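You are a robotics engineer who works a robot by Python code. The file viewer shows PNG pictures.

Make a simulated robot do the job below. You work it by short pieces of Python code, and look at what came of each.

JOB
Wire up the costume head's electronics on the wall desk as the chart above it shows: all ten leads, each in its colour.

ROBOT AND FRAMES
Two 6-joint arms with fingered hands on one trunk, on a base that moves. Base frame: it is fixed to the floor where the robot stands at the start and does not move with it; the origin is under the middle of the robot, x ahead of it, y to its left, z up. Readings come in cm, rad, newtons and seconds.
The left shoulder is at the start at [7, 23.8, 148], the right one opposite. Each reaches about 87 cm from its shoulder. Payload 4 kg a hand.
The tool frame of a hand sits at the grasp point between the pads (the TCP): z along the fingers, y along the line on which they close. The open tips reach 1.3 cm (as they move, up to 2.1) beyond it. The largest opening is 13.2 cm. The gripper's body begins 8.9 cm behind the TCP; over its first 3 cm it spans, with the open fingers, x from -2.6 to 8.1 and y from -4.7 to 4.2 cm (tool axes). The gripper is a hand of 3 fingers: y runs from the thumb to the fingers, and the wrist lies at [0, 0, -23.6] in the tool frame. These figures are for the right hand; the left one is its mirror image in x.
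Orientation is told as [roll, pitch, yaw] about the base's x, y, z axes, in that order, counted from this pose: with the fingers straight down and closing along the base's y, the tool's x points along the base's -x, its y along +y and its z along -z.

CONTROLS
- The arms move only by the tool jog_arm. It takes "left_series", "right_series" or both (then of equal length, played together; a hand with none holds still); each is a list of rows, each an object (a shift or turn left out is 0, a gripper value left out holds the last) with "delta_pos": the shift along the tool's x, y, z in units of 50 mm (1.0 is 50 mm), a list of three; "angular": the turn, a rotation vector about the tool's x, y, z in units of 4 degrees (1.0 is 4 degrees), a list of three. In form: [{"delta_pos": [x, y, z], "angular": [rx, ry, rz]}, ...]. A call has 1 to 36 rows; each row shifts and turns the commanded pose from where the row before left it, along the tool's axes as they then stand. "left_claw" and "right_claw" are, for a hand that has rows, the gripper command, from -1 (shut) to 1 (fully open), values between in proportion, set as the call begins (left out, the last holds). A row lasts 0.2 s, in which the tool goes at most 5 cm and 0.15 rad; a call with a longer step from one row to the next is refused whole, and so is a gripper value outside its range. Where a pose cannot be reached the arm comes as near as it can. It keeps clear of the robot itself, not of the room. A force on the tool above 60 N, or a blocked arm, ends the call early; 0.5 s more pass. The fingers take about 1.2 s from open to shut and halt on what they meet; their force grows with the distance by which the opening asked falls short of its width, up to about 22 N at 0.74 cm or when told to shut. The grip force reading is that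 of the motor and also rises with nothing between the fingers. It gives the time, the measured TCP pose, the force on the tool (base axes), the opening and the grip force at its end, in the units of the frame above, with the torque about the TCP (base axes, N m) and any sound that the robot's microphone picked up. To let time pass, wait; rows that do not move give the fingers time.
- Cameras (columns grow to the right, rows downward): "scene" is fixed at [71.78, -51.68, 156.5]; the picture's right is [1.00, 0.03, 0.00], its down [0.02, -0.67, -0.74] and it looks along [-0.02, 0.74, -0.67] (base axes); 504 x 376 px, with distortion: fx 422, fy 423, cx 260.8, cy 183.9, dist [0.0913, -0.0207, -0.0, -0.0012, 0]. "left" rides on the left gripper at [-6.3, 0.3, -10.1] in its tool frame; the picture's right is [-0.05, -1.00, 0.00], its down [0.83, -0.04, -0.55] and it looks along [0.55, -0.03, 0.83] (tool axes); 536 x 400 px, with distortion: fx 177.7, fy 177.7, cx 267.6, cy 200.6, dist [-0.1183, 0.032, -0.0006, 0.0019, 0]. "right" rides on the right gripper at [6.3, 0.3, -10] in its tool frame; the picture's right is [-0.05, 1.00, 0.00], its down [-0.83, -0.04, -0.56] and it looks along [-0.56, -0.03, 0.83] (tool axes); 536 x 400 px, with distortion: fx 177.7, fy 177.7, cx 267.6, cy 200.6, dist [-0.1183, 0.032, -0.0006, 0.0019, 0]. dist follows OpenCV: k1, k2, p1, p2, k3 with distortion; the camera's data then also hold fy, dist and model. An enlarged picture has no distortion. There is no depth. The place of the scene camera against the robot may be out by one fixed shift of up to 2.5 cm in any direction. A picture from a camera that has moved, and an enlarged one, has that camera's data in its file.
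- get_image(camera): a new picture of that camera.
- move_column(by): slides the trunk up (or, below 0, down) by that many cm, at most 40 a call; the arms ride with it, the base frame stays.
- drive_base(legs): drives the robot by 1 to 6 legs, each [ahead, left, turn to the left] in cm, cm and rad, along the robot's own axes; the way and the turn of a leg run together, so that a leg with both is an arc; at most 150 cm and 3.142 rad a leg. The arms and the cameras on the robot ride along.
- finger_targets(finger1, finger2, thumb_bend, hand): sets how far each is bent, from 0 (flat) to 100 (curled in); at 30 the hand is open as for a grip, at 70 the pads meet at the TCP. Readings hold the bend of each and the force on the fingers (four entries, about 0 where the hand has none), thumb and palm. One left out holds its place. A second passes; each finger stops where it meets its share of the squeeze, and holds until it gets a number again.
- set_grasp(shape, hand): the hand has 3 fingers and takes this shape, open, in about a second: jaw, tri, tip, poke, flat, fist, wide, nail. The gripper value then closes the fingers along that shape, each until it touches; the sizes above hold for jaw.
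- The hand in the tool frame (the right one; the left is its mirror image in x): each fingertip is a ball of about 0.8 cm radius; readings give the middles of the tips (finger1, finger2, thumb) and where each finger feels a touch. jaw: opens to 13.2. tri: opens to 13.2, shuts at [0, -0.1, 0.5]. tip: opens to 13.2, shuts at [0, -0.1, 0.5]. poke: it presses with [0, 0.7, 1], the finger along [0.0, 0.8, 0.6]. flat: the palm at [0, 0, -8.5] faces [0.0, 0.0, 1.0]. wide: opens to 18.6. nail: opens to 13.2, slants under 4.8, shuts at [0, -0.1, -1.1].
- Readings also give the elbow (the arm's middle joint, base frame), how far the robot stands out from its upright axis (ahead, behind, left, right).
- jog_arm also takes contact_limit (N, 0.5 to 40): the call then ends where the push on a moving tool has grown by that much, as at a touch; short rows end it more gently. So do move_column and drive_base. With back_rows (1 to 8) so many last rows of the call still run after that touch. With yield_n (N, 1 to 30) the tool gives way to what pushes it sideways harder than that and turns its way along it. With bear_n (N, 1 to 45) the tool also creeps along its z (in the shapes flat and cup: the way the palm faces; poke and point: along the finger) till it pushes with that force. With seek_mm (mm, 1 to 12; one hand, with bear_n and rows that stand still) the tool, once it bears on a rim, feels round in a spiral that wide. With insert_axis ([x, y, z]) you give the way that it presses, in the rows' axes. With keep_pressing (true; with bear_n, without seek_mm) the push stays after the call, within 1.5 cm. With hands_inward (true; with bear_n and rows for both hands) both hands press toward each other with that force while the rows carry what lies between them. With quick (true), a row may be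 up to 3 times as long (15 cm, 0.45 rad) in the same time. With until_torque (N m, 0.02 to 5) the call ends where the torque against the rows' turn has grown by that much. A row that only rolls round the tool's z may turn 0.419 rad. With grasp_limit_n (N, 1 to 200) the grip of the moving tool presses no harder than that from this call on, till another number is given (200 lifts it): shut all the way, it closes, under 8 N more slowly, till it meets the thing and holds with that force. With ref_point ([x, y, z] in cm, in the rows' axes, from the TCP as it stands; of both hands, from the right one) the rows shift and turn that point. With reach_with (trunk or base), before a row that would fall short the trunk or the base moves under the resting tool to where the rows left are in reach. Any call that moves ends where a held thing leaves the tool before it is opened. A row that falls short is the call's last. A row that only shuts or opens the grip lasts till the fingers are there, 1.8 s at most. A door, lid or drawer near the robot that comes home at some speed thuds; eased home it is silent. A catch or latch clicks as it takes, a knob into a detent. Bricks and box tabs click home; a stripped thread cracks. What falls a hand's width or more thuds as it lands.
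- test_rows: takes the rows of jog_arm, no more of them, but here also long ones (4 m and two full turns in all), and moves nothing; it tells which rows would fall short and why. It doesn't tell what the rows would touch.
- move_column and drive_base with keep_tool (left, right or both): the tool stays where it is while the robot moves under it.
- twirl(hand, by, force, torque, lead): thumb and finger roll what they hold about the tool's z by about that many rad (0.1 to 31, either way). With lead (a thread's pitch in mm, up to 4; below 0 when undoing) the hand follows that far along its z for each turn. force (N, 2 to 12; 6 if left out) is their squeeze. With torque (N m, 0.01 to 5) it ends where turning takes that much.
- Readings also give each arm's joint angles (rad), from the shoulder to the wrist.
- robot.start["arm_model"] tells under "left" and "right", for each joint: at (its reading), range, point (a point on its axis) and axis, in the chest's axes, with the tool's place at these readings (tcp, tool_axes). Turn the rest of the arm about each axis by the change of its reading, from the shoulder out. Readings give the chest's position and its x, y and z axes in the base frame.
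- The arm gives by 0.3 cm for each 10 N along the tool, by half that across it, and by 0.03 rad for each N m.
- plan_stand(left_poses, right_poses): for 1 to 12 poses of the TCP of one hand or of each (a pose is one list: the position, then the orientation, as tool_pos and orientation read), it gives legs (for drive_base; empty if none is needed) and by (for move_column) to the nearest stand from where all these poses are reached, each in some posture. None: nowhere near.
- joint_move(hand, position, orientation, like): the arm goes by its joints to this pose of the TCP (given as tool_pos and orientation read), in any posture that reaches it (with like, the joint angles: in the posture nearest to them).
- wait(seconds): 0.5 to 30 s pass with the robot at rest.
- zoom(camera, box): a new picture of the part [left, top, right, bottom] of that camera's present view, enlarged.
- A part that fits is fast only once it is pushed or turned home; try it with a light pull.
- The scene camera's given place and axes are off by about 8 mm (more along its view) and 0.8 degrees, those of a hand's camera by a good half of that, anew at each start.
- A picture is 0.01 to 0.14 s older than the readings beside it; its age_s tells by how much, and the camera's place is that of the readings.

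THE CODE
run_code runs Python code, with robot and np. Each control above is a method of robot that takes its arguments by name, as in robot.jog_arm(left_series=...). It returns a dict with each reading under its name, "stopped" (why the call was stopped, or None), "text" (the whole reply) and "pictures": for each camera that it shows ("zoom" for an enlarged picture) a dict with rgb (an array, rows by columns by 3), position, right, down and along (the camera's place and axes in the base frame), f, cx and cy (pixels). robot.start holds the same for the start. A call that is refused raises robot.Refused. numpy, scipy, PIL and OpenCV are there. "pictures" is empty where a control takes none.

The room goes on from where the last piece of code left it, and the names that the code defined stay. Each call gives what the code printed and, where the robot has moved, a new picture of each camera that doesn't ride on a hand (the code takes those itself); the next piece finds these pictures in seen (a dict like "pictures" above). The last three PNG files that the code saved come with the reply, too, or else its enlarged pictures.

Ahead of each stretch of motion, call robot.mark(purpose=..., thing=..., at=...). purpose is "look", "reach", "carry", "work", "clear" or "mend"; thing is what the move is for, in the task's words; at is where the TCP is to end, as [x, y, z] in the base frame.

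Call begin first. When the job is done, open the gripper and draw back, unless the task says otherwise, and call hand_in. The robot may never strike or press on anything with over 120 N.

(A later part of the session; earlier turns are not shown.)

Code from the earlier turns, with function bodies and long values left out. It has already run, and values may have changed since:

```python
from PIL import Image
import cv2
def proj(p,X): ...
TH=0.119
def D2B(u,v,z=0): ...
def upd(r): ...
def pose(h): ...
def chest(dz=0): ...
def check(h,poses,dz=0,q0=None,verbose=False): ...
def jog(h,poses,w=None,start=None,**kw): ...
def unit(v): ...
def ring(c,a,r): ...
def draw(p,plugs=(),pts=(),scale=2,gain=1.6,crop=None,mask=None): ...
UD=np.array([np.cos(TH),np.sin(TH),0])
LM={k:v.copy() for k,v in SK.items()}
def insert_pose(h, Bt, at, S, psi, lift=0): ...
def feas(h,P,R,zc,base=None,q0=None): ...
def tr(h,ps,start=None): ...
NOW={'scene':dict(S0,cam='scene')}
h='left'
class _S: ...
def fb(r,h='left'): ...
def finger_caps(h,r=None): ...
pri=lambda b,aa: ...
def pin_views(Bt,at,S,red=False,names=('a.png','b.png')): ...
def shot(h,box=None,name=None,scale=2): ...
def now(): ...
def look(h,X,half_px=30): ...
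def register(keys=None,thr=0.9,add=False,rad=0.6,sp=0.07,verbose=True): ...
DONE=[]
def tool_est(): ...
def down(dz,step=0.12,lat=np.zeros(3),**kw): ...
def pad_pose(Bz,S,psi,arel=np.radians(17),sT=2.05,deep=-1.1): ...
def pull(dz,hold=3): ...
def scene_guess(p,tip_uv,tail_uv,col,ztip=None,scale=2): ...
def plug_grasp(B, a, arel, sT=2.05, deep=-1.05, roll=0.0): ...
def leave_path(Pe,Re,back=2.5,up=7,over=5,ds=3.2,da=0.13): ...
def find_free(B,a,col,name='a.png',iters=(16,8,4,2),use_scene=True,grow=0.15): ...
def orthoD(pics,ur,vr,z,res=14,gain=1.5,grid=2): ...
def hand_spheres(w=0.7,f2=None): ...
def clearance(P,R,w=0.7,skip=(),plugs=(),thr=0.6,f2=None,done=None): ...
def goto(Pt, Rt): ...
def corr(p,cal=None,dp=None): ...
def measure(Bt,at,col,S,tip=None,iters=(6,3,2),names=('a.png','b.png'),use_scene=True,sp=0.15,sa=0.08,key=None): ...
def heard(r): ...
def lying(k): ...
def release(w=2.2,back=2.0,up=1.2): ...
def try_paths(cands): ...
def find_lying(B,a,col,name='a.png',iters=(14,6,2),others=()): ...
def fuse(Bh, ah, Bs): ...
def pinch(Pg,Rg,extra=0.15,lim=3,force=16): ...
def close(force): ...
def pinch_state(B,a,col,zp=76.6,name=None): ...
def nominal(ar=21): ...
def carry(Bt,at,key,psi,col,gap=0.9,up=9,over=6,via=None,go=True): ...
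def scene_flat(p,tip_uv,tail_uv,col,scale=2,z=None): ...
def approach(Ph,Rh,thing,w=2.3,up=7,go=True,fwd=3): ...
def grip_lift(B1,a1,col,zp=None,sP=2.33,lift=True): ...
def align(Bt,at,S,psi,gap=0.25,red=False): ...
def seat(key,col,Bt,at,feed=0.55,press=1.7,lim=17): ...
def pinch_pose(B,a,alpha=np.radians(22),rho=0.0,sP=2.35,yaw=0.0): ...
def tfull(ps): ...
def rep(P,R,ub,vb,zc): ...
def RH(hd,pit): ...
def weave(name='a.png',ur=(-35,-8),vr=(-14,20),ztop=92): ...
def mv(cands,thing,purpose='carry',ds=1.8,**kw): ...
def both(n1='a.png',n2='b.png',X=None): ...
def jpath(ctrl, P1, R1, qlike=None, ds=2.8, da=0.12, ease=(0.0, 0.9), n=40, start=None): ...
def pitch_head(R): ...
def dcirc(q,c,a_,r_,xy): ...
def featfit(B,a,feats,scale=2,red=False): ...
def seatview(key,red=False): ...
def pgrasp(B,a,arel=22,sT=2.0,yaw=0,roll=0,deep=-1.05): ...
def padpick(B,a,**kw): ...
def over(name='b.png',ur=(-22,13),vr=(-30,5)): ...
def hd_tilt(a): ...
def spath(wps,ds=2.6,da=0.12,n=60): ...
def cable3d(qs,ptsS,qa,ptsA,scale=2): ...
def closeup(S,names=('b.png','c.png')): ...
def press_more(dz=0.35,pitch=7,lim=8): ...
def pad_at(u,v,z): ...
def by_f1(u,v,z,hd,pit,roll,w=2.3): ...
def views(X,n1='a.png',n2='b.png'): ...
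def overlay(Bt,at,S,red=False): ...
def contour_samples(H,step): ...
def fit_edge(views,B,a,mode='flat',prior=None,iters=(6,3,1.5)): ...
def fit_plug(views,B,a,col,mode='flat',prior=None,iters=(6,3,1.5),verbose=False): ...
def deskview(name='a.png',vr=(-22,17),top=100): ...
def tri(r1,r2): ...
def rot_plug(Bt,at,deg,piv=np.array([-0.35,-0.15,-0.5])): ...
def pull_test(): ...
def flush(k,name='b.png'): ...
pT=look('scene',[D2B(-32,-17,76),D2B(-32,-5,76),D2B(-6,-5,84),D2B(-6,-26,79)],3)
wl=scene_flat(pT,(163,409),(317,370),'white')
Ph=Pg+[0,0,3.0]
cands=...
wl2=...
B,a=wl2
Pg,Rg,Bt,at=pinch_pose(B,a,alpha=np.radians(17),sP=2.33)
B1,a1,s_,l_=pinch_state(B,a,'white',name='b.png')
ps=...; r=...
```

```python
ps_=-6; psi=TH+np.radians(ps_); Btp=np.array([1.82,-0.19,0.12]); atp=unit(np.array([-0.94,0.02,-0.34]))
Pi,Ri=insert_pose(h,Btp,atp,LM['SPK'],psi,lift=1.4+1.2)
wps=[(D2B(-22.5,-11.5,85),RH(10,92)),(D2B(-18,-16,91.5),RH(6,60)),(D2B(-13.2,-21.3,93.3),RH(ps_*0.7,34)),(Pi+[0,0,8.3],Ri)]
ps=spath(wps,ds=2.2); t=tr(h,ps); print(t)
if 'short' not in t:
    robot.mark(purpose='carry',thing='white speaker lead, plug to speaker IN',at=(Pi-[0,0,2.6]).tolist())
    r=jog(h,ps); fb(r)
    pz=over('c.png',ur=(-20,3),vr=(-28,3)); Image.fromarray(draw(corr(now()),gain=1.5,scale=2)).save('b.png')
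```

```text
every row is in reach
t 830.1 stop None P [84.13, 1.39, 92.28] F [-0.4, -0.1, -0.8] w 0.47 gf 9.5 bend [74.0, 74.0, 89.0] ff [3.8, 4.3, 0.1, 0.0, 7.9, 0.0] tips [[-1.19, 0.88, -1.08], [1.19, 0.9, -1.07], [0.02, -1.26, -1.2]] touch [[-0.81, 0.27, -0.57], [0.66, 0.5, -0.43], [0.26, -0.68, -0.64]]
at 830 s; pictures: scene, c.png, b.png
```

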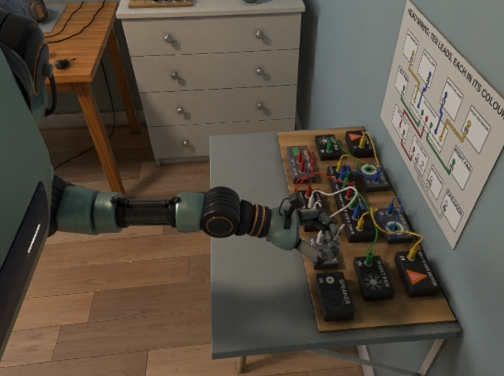

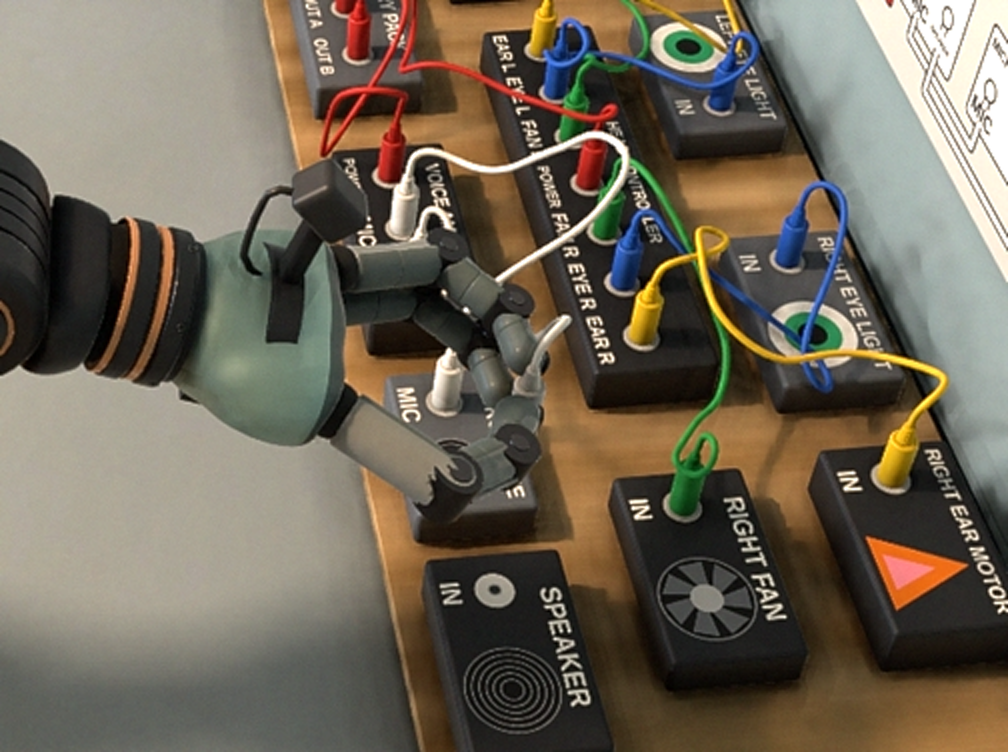

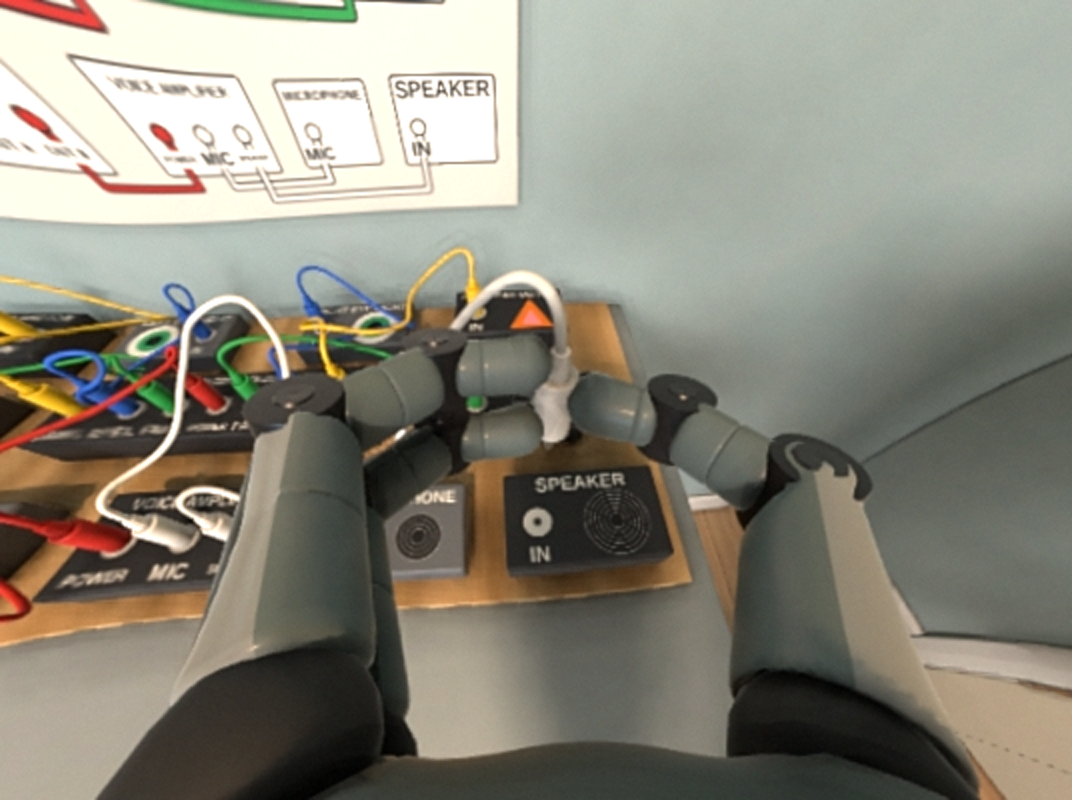

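```python
r=upd(robot.move_column(by=-8.3)); fb(r)
register(add=True,rad=0.7,sp=0.2)
Bt,at=measure(Btp,atp,'white',LM['SPK'],iters=(8,4,2),sp=0.2,sa=0.1)
closeup(LM['SPK']); pz=over('c.png',ur=(-20,3),vr=(-28,3))
```

```text
t 831.7 stop None P [84.12, 1.34, 83.91] F [0.4, 0.0, -1.8] w 0.47 gf 9.7 bend [74.0, 74.0, 89.0] ff [3.7, 4.4, 0.0, 0.1, 7.7, 0.0] tips [[-1.19, 0.88, -1.08], [1.19, 0.9, -1.07], [0.02, -1.26, -1.2]] touch [[-0.83, 0.24, -0.61], [0.7, 0.54, -0.38], [0.2, -0.66, -0.6]]
reg {} dp [0. 0. 0.]
pin tip - socket (u,v,z) [-0.09 -0.06  1.34] axis [ 0.01 -0.01  1.  ] e 0.09 tool [ 1.73 -0.21 -0.  ] [-0.94  0.01 -0.33]
at 832 s; pictures: scene, a.png, b.png, c.png
```

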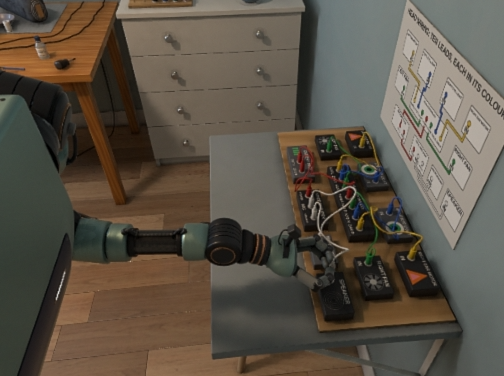

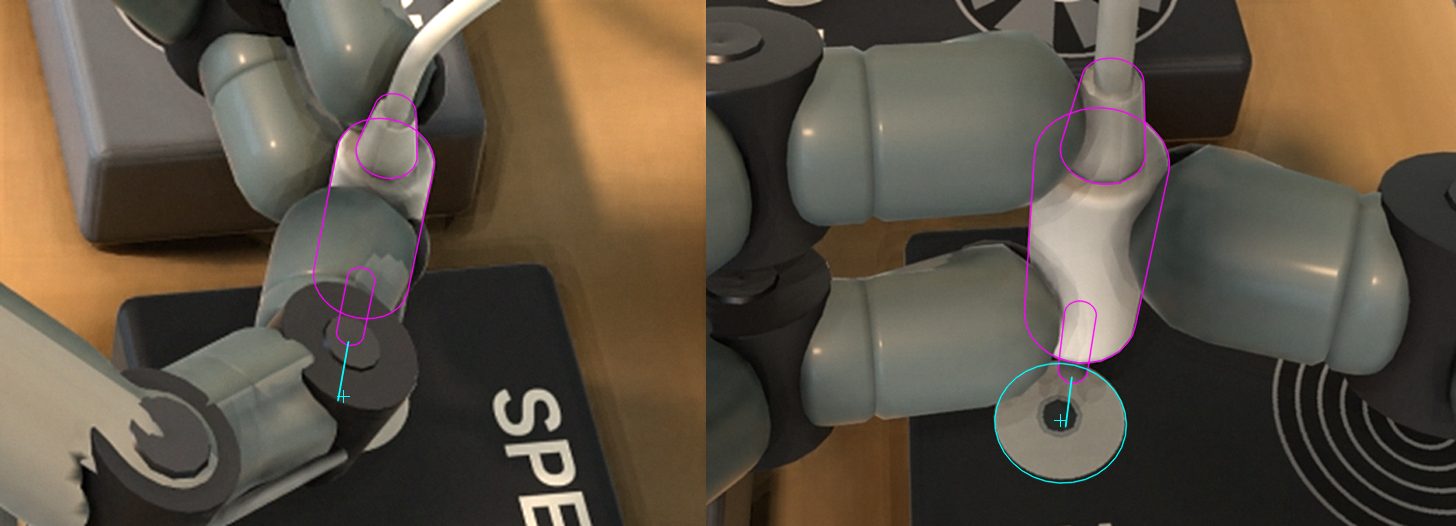

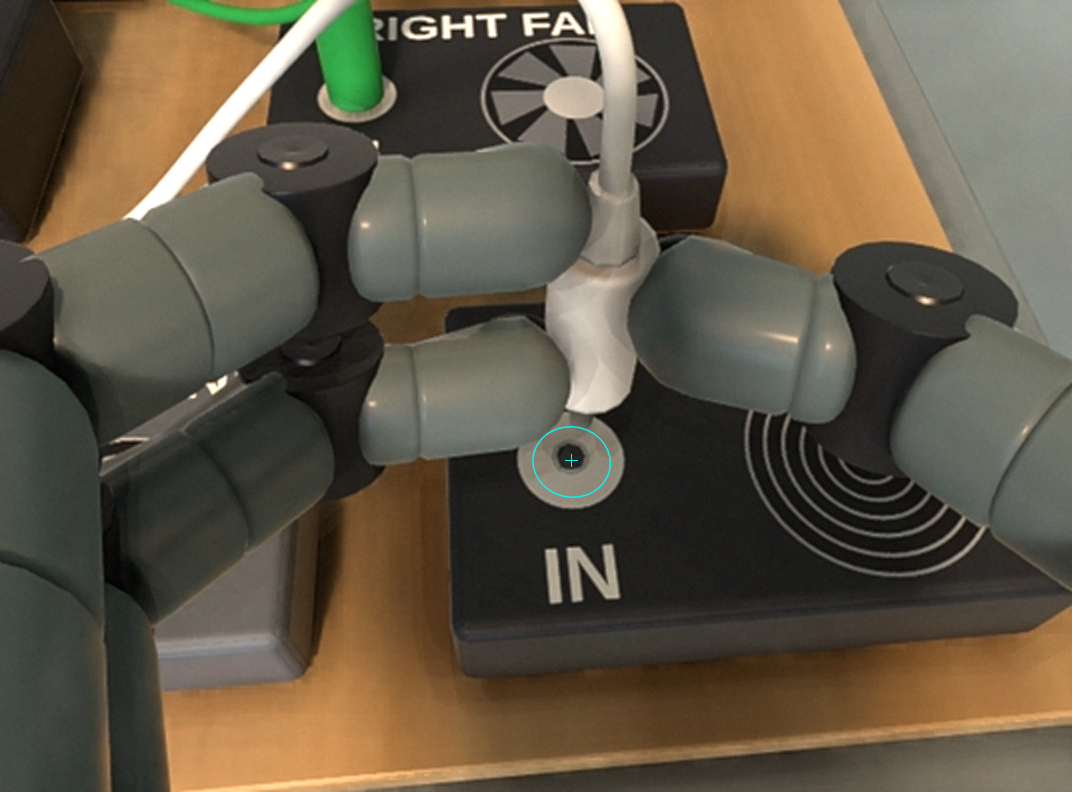

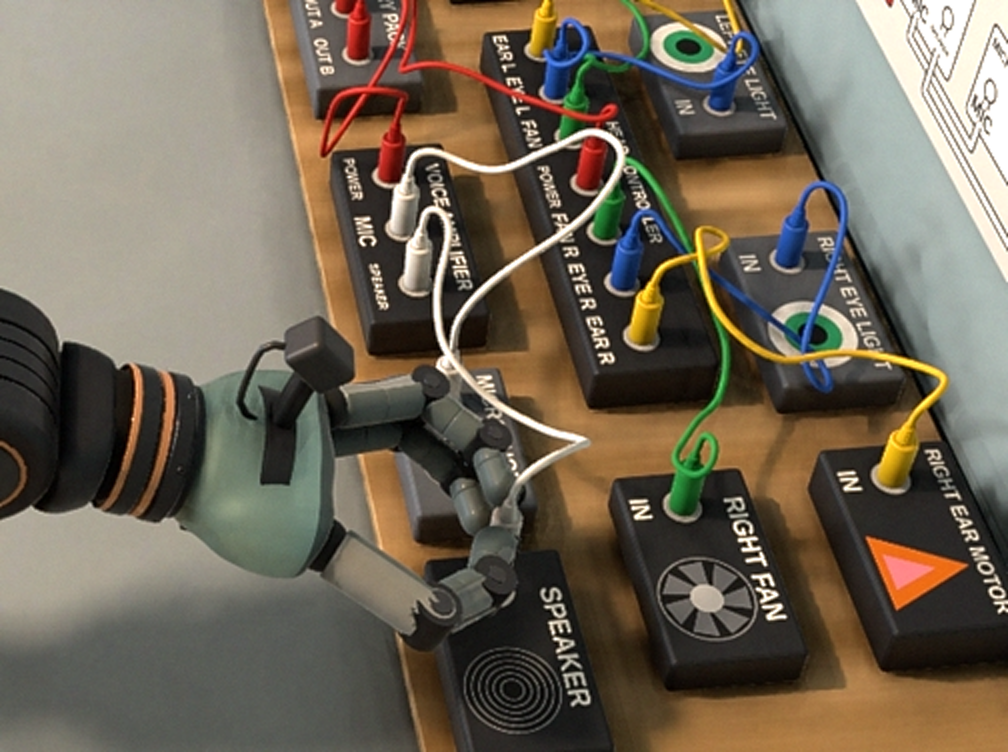

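```python
dp0=-UD*0.06; NOW['dp']=dp0; S=LM['SPK']
r=align(Bt,at,S,psi,gap=0.3); fb(r)
register(add=False,sp=0.15); NOW['dp']=dp0
Bt,at=measure(Bt,at,'white',S,iters=(6,3,2),sp=0.2,sa=0.08)
```

```text
t 832.6 stop None P [84.14, 1.36, 82.95] F [0.0, -0.6, 0.0] w 0.47 gf 10.1 bend [74.0, 74.0, 89.0] ff [3.8, 4.3, 0.1, 0.0, 7.8, 0.0] tips [[-1.19, 0.88, -1.08], [1.19, 0.9, -1.07], [0.02, -1.26, -1.2]] touch [[-0.84, 0.31, -0.67], [0.75, 0.49, -0.36], [0.13, -0.69, -0.63]]
reg {} dp [0. 0. 0.]
pin tip - socket (u,v,z) [-0.06 -0.02  0.3 ] axis [ 0.03 -0.01  1.  ] e 0.20 tool [ 1.78 -0.21  0.08] [-0.95  0.   -0.3 ]
at 833 s; pictures: scene, a.png
```

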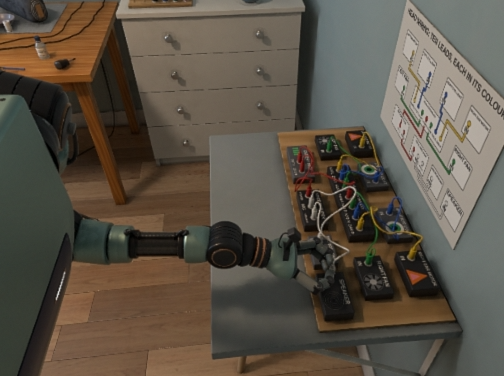

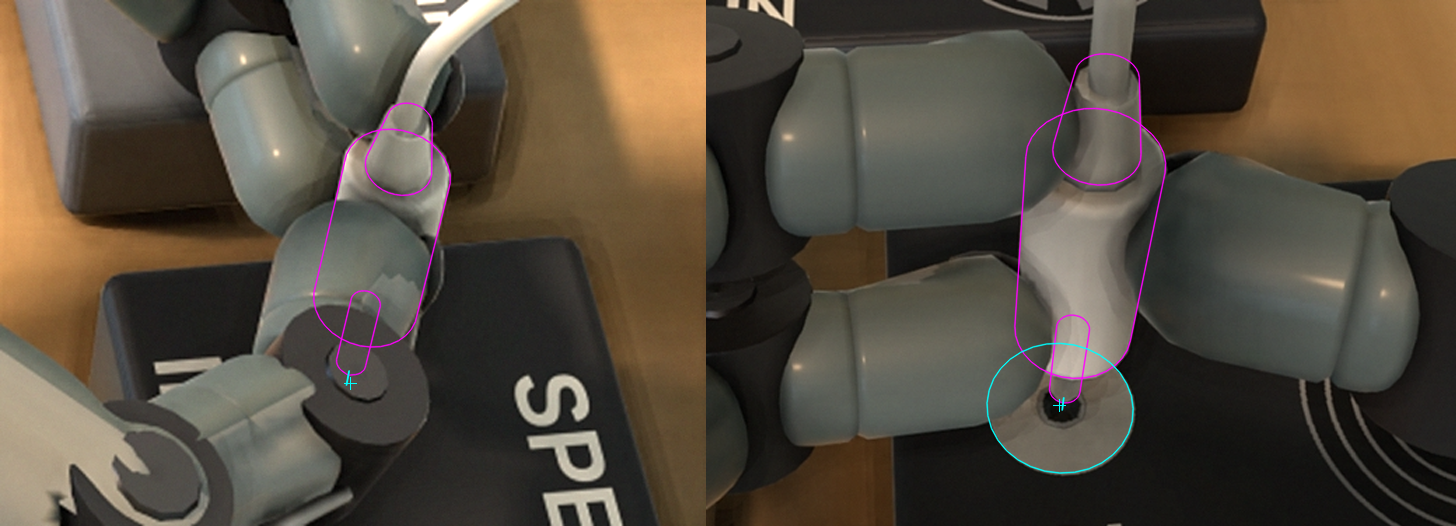

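```python
NOW['d']=np.array([0.0,-0.02,0.32])
ok=seat('SPK','white',Bt,at,press=1.85); print(ok)
if ok: F=pull_test()
seatview('SPK',False); flush('SPK')
```

```text
feed: depth 0.37 [-0.5, -1.0, 2.9] False []
t 837.1 stop None P [84.19, 1.41, 81.18] F [-4.0, 1.9, 16.5] w 0.3 gf 22.2 bend [74.0, 74.0, 88.0] ff [12.5, 14.2, 0.0, 0.0, 21.9, 0.0] tips [[-1.16, 0.77, -1.09], [1.19, 0.9, -1.07], [0.02, -1.26, -1.2]] touch [[-0.77, 0.23, -0.65], [0.76, 0.54, -0.35], [0.31, -0.67, -0.67]]
  >> ['heard: snap']
depth 1.45
True
pull F -3.2 moved 0.01 []
at 840 s; pictures: scene, a.png, b.png
```

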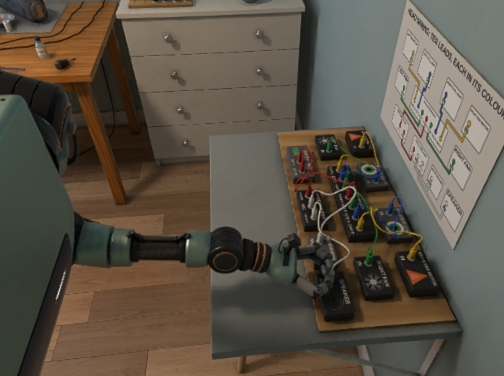

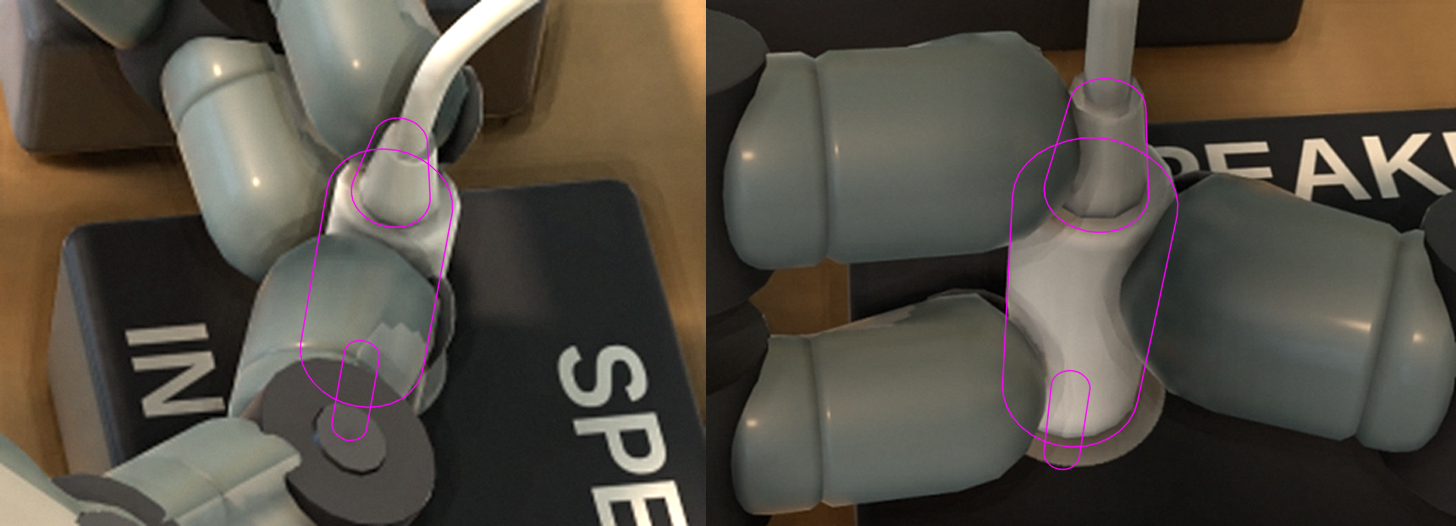

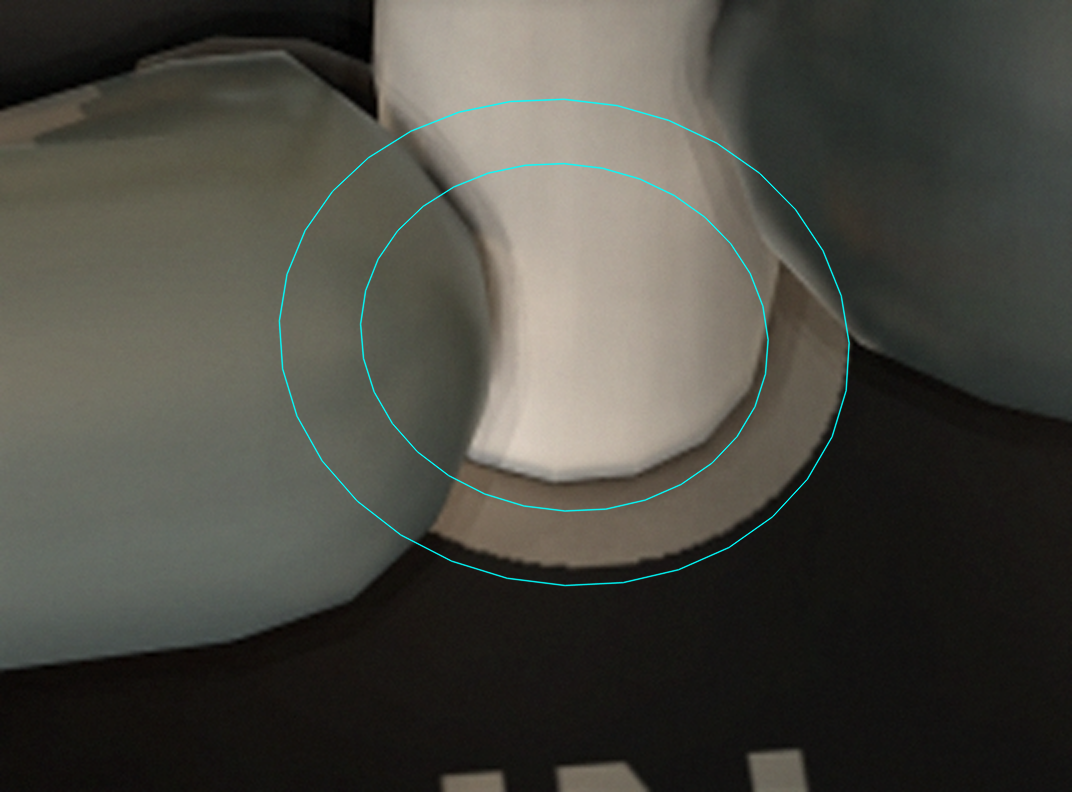

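```python
DONE.append('SPK')
r=release(w=2.3,back=2.6,up=1.8)
P,R=pose(h); Pe=D2B(-25,-19.5,88)
ps=spath([(D2B(-18,-22,85),None),(Pe,RH(5,30))],ds=2.6); t=tr(h,ps); print(t,check(h,ps))
if 'short' not in t:
    robot.mark(purpose='clear',thing='wired board',at=(Pe+[0,0,14]).tolist())
    r=jog(h,ps,w=5.0); fb(r)
    r=upd(robot.move_column(by=14)); fb(r)
pz=look('scene',[D2B(-16,-34,76),D2B(-16,32,76),D2B(14,32,88),D2B(14,-34,78)],3); Image.fromarray(draw(corr(pz),gain=2,scale=2.6)).save('a.png')
Image.fromarray(draw(corr(now()),gain=1.4,scale=2.4)).save('b.png')
```

```text
release None [0.0, 0.2, -0.5] [0.0, 0.1, 0.1, 0.0, 0.0, 0.0] []
every row is in reach (np.float64(0.0), np.float64(0.104), np.float64(0.22), array([-0.91,  0.6 ,  0.  ,  2.41, -0.49, -0.62,  2.6 ]))
t 845.1 stop None P [68.05, 3.88, 87.87] F [-0.4, 0.8, -0.8] w 4.96 gf 0.1 bend [58.0, 58.0, 42.0] ff [0.0, 0.0, 0.0, 0.0, 0.0, 0.0] tips [[-1.13, 3.34, -1.04], [1.23, 3.34, -0.89], [0.01, -3.36, -1.11]] touch None
t 847.4 stop None P [68.14, 3.8, 101.91] F [-0.7, -0.1, 0.3] w 4.96 gf 0.0 bend [58.0, 58.0, 42.0] ff [0.1, 0.0, 0.0, 0.1, 0.1, 0.0] tips [[-1.13, 3.34, -1.04], [1.23, 3.34, -0.89], [0.01, -3.36, -1.11]] touch None
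at 847 s; pictures: scene, a.png, b.png
```

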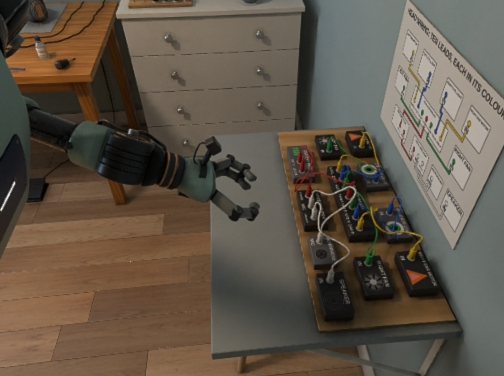

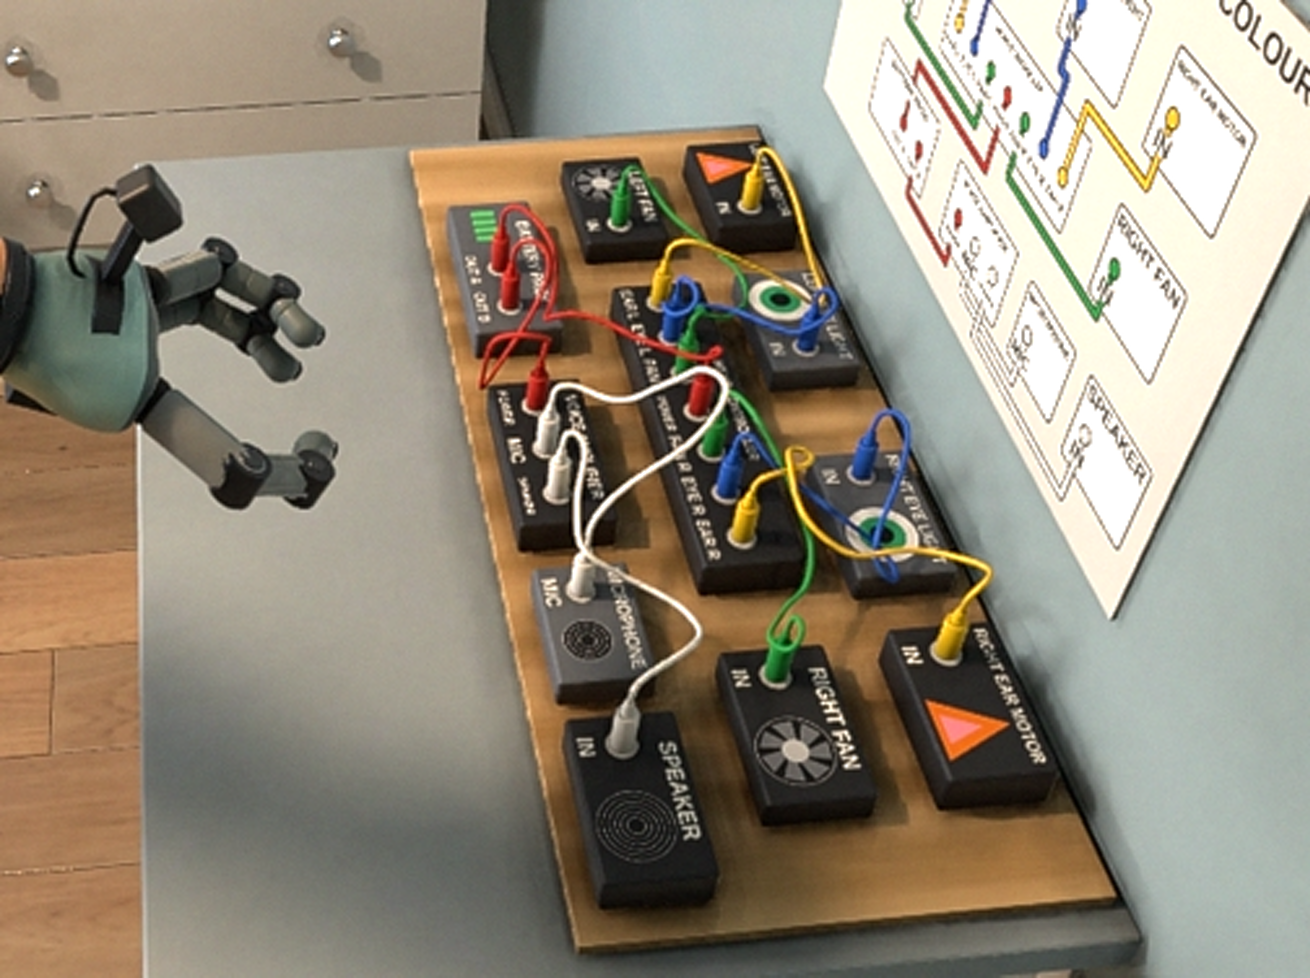

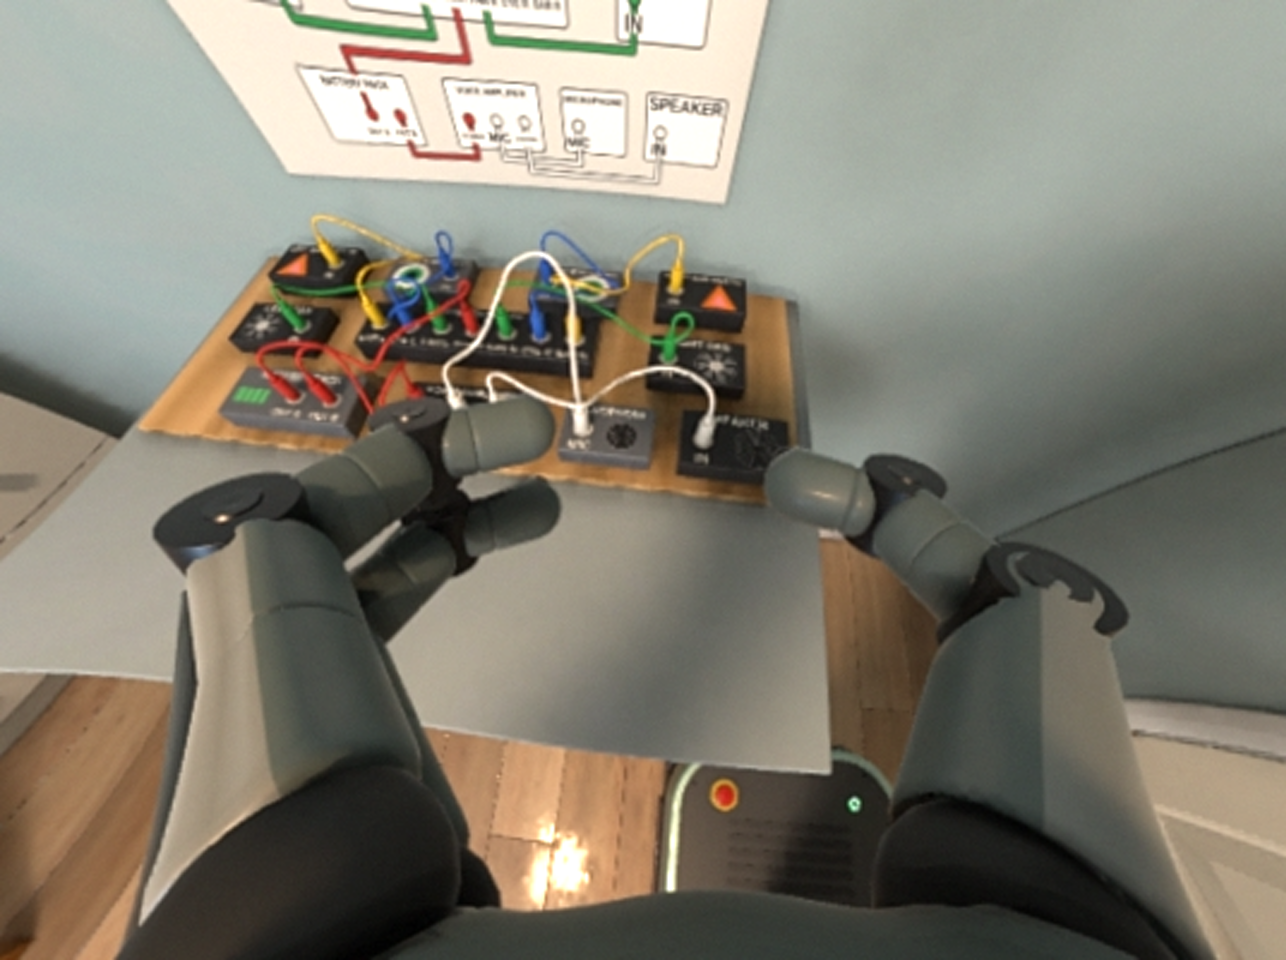

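```python
order=['EARL','EYEL','FANL','POW','FANR','EYER','EARR','LEAR','LEYE','LFAN','REAR','REYE','RFAN','OUTA','OUTB','AMPP','AMPM','AMPS','MIC','SPK']
tiles=[]
for k in order:
    S=LM[k]; p=look('scene',[S-[0,0,0.8],S+[0,0,4],S+UD*1.5,S-UD*1.5],2); q=corr(p)
    sc=q['f']/((S-q['position'])@q['along']); scale=130/sc
    im=draw(q,pts=[ring(S,[0,0,1],0.86),ring(S,[0,0,1],0.615)],gain=2.0,scale=scale)
    c=(proj(q,S)[0]+0.5)*scale; x0,y0=int(c[0]-150),int(c[1]-170)
    imp=np.pad(im,((300,300),(300,300),(0,0))); t=imp[y0+300:y0+300+290,x0+300:x0+600].copy(); cv2.putText(t,k,(4,18),0,0.6,(255,255,0),2); tiles.append(t)
Image.fromarray(np.vstack([np.hstack(tiles[0:5]),np.hstack(tiles[5:10])])).save('a.png')
Image.fromarray(np.vstack([np.hstack(tiles[10:15]),np.hstack(tiles[15:20])])).save('b.png')
z=robot.zoom(camera='scene',box=[330,0,504,255])['pictures']['zoom']['rgb']; Image.fromarray(np.clip(np.asarray(z)*1.4,0,255).astype(np.uint8)).resize((z.shape[1]*2,z.shape[0]*2),Image.BICUBIC).save('c.png')
```

```text
at 847 s; pictures: a.png, b.png, c.png
```

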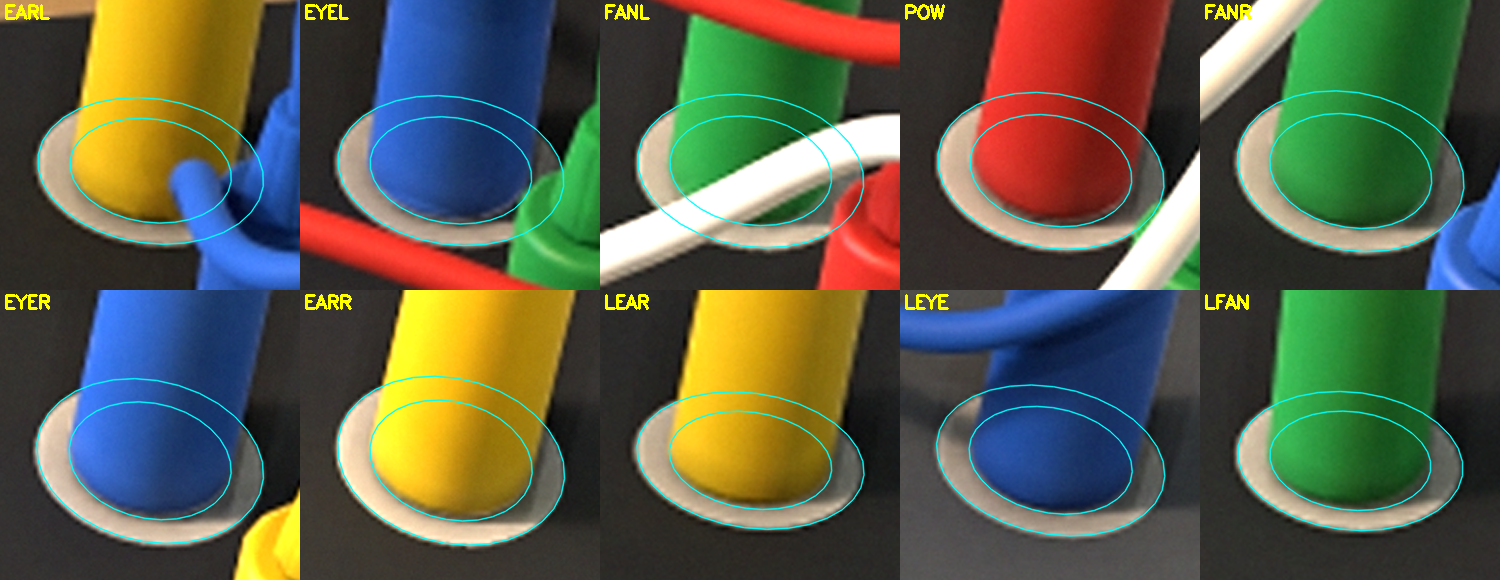

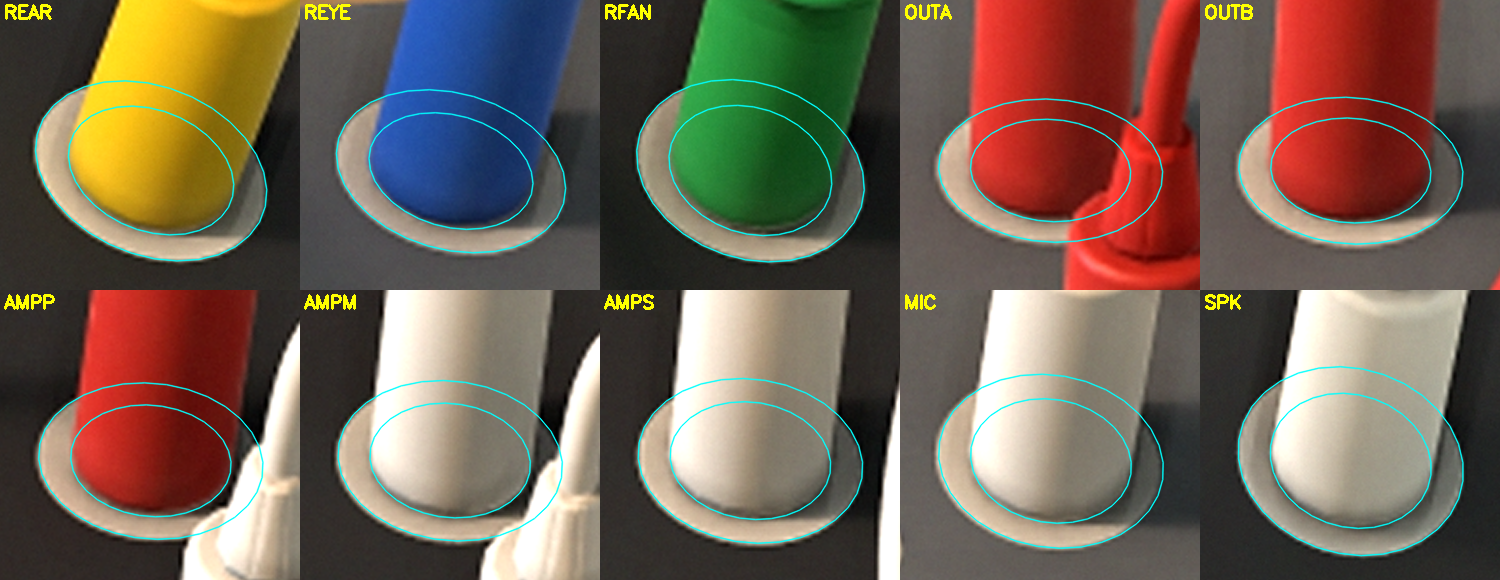

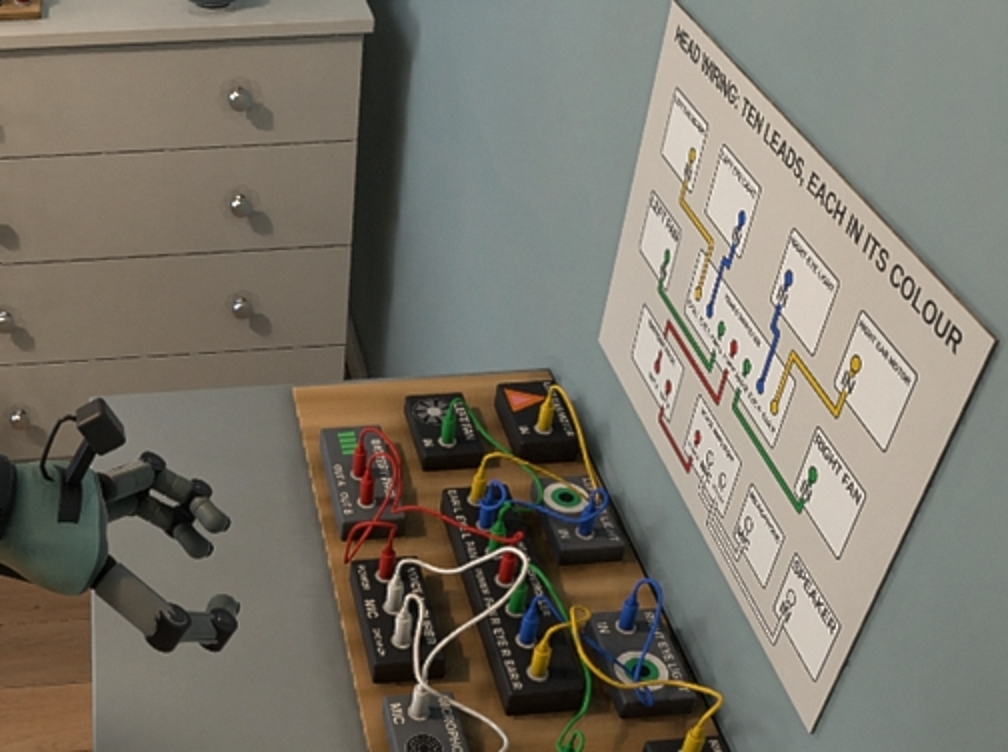

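Request:
hand_in()

```text
Handed in.
```

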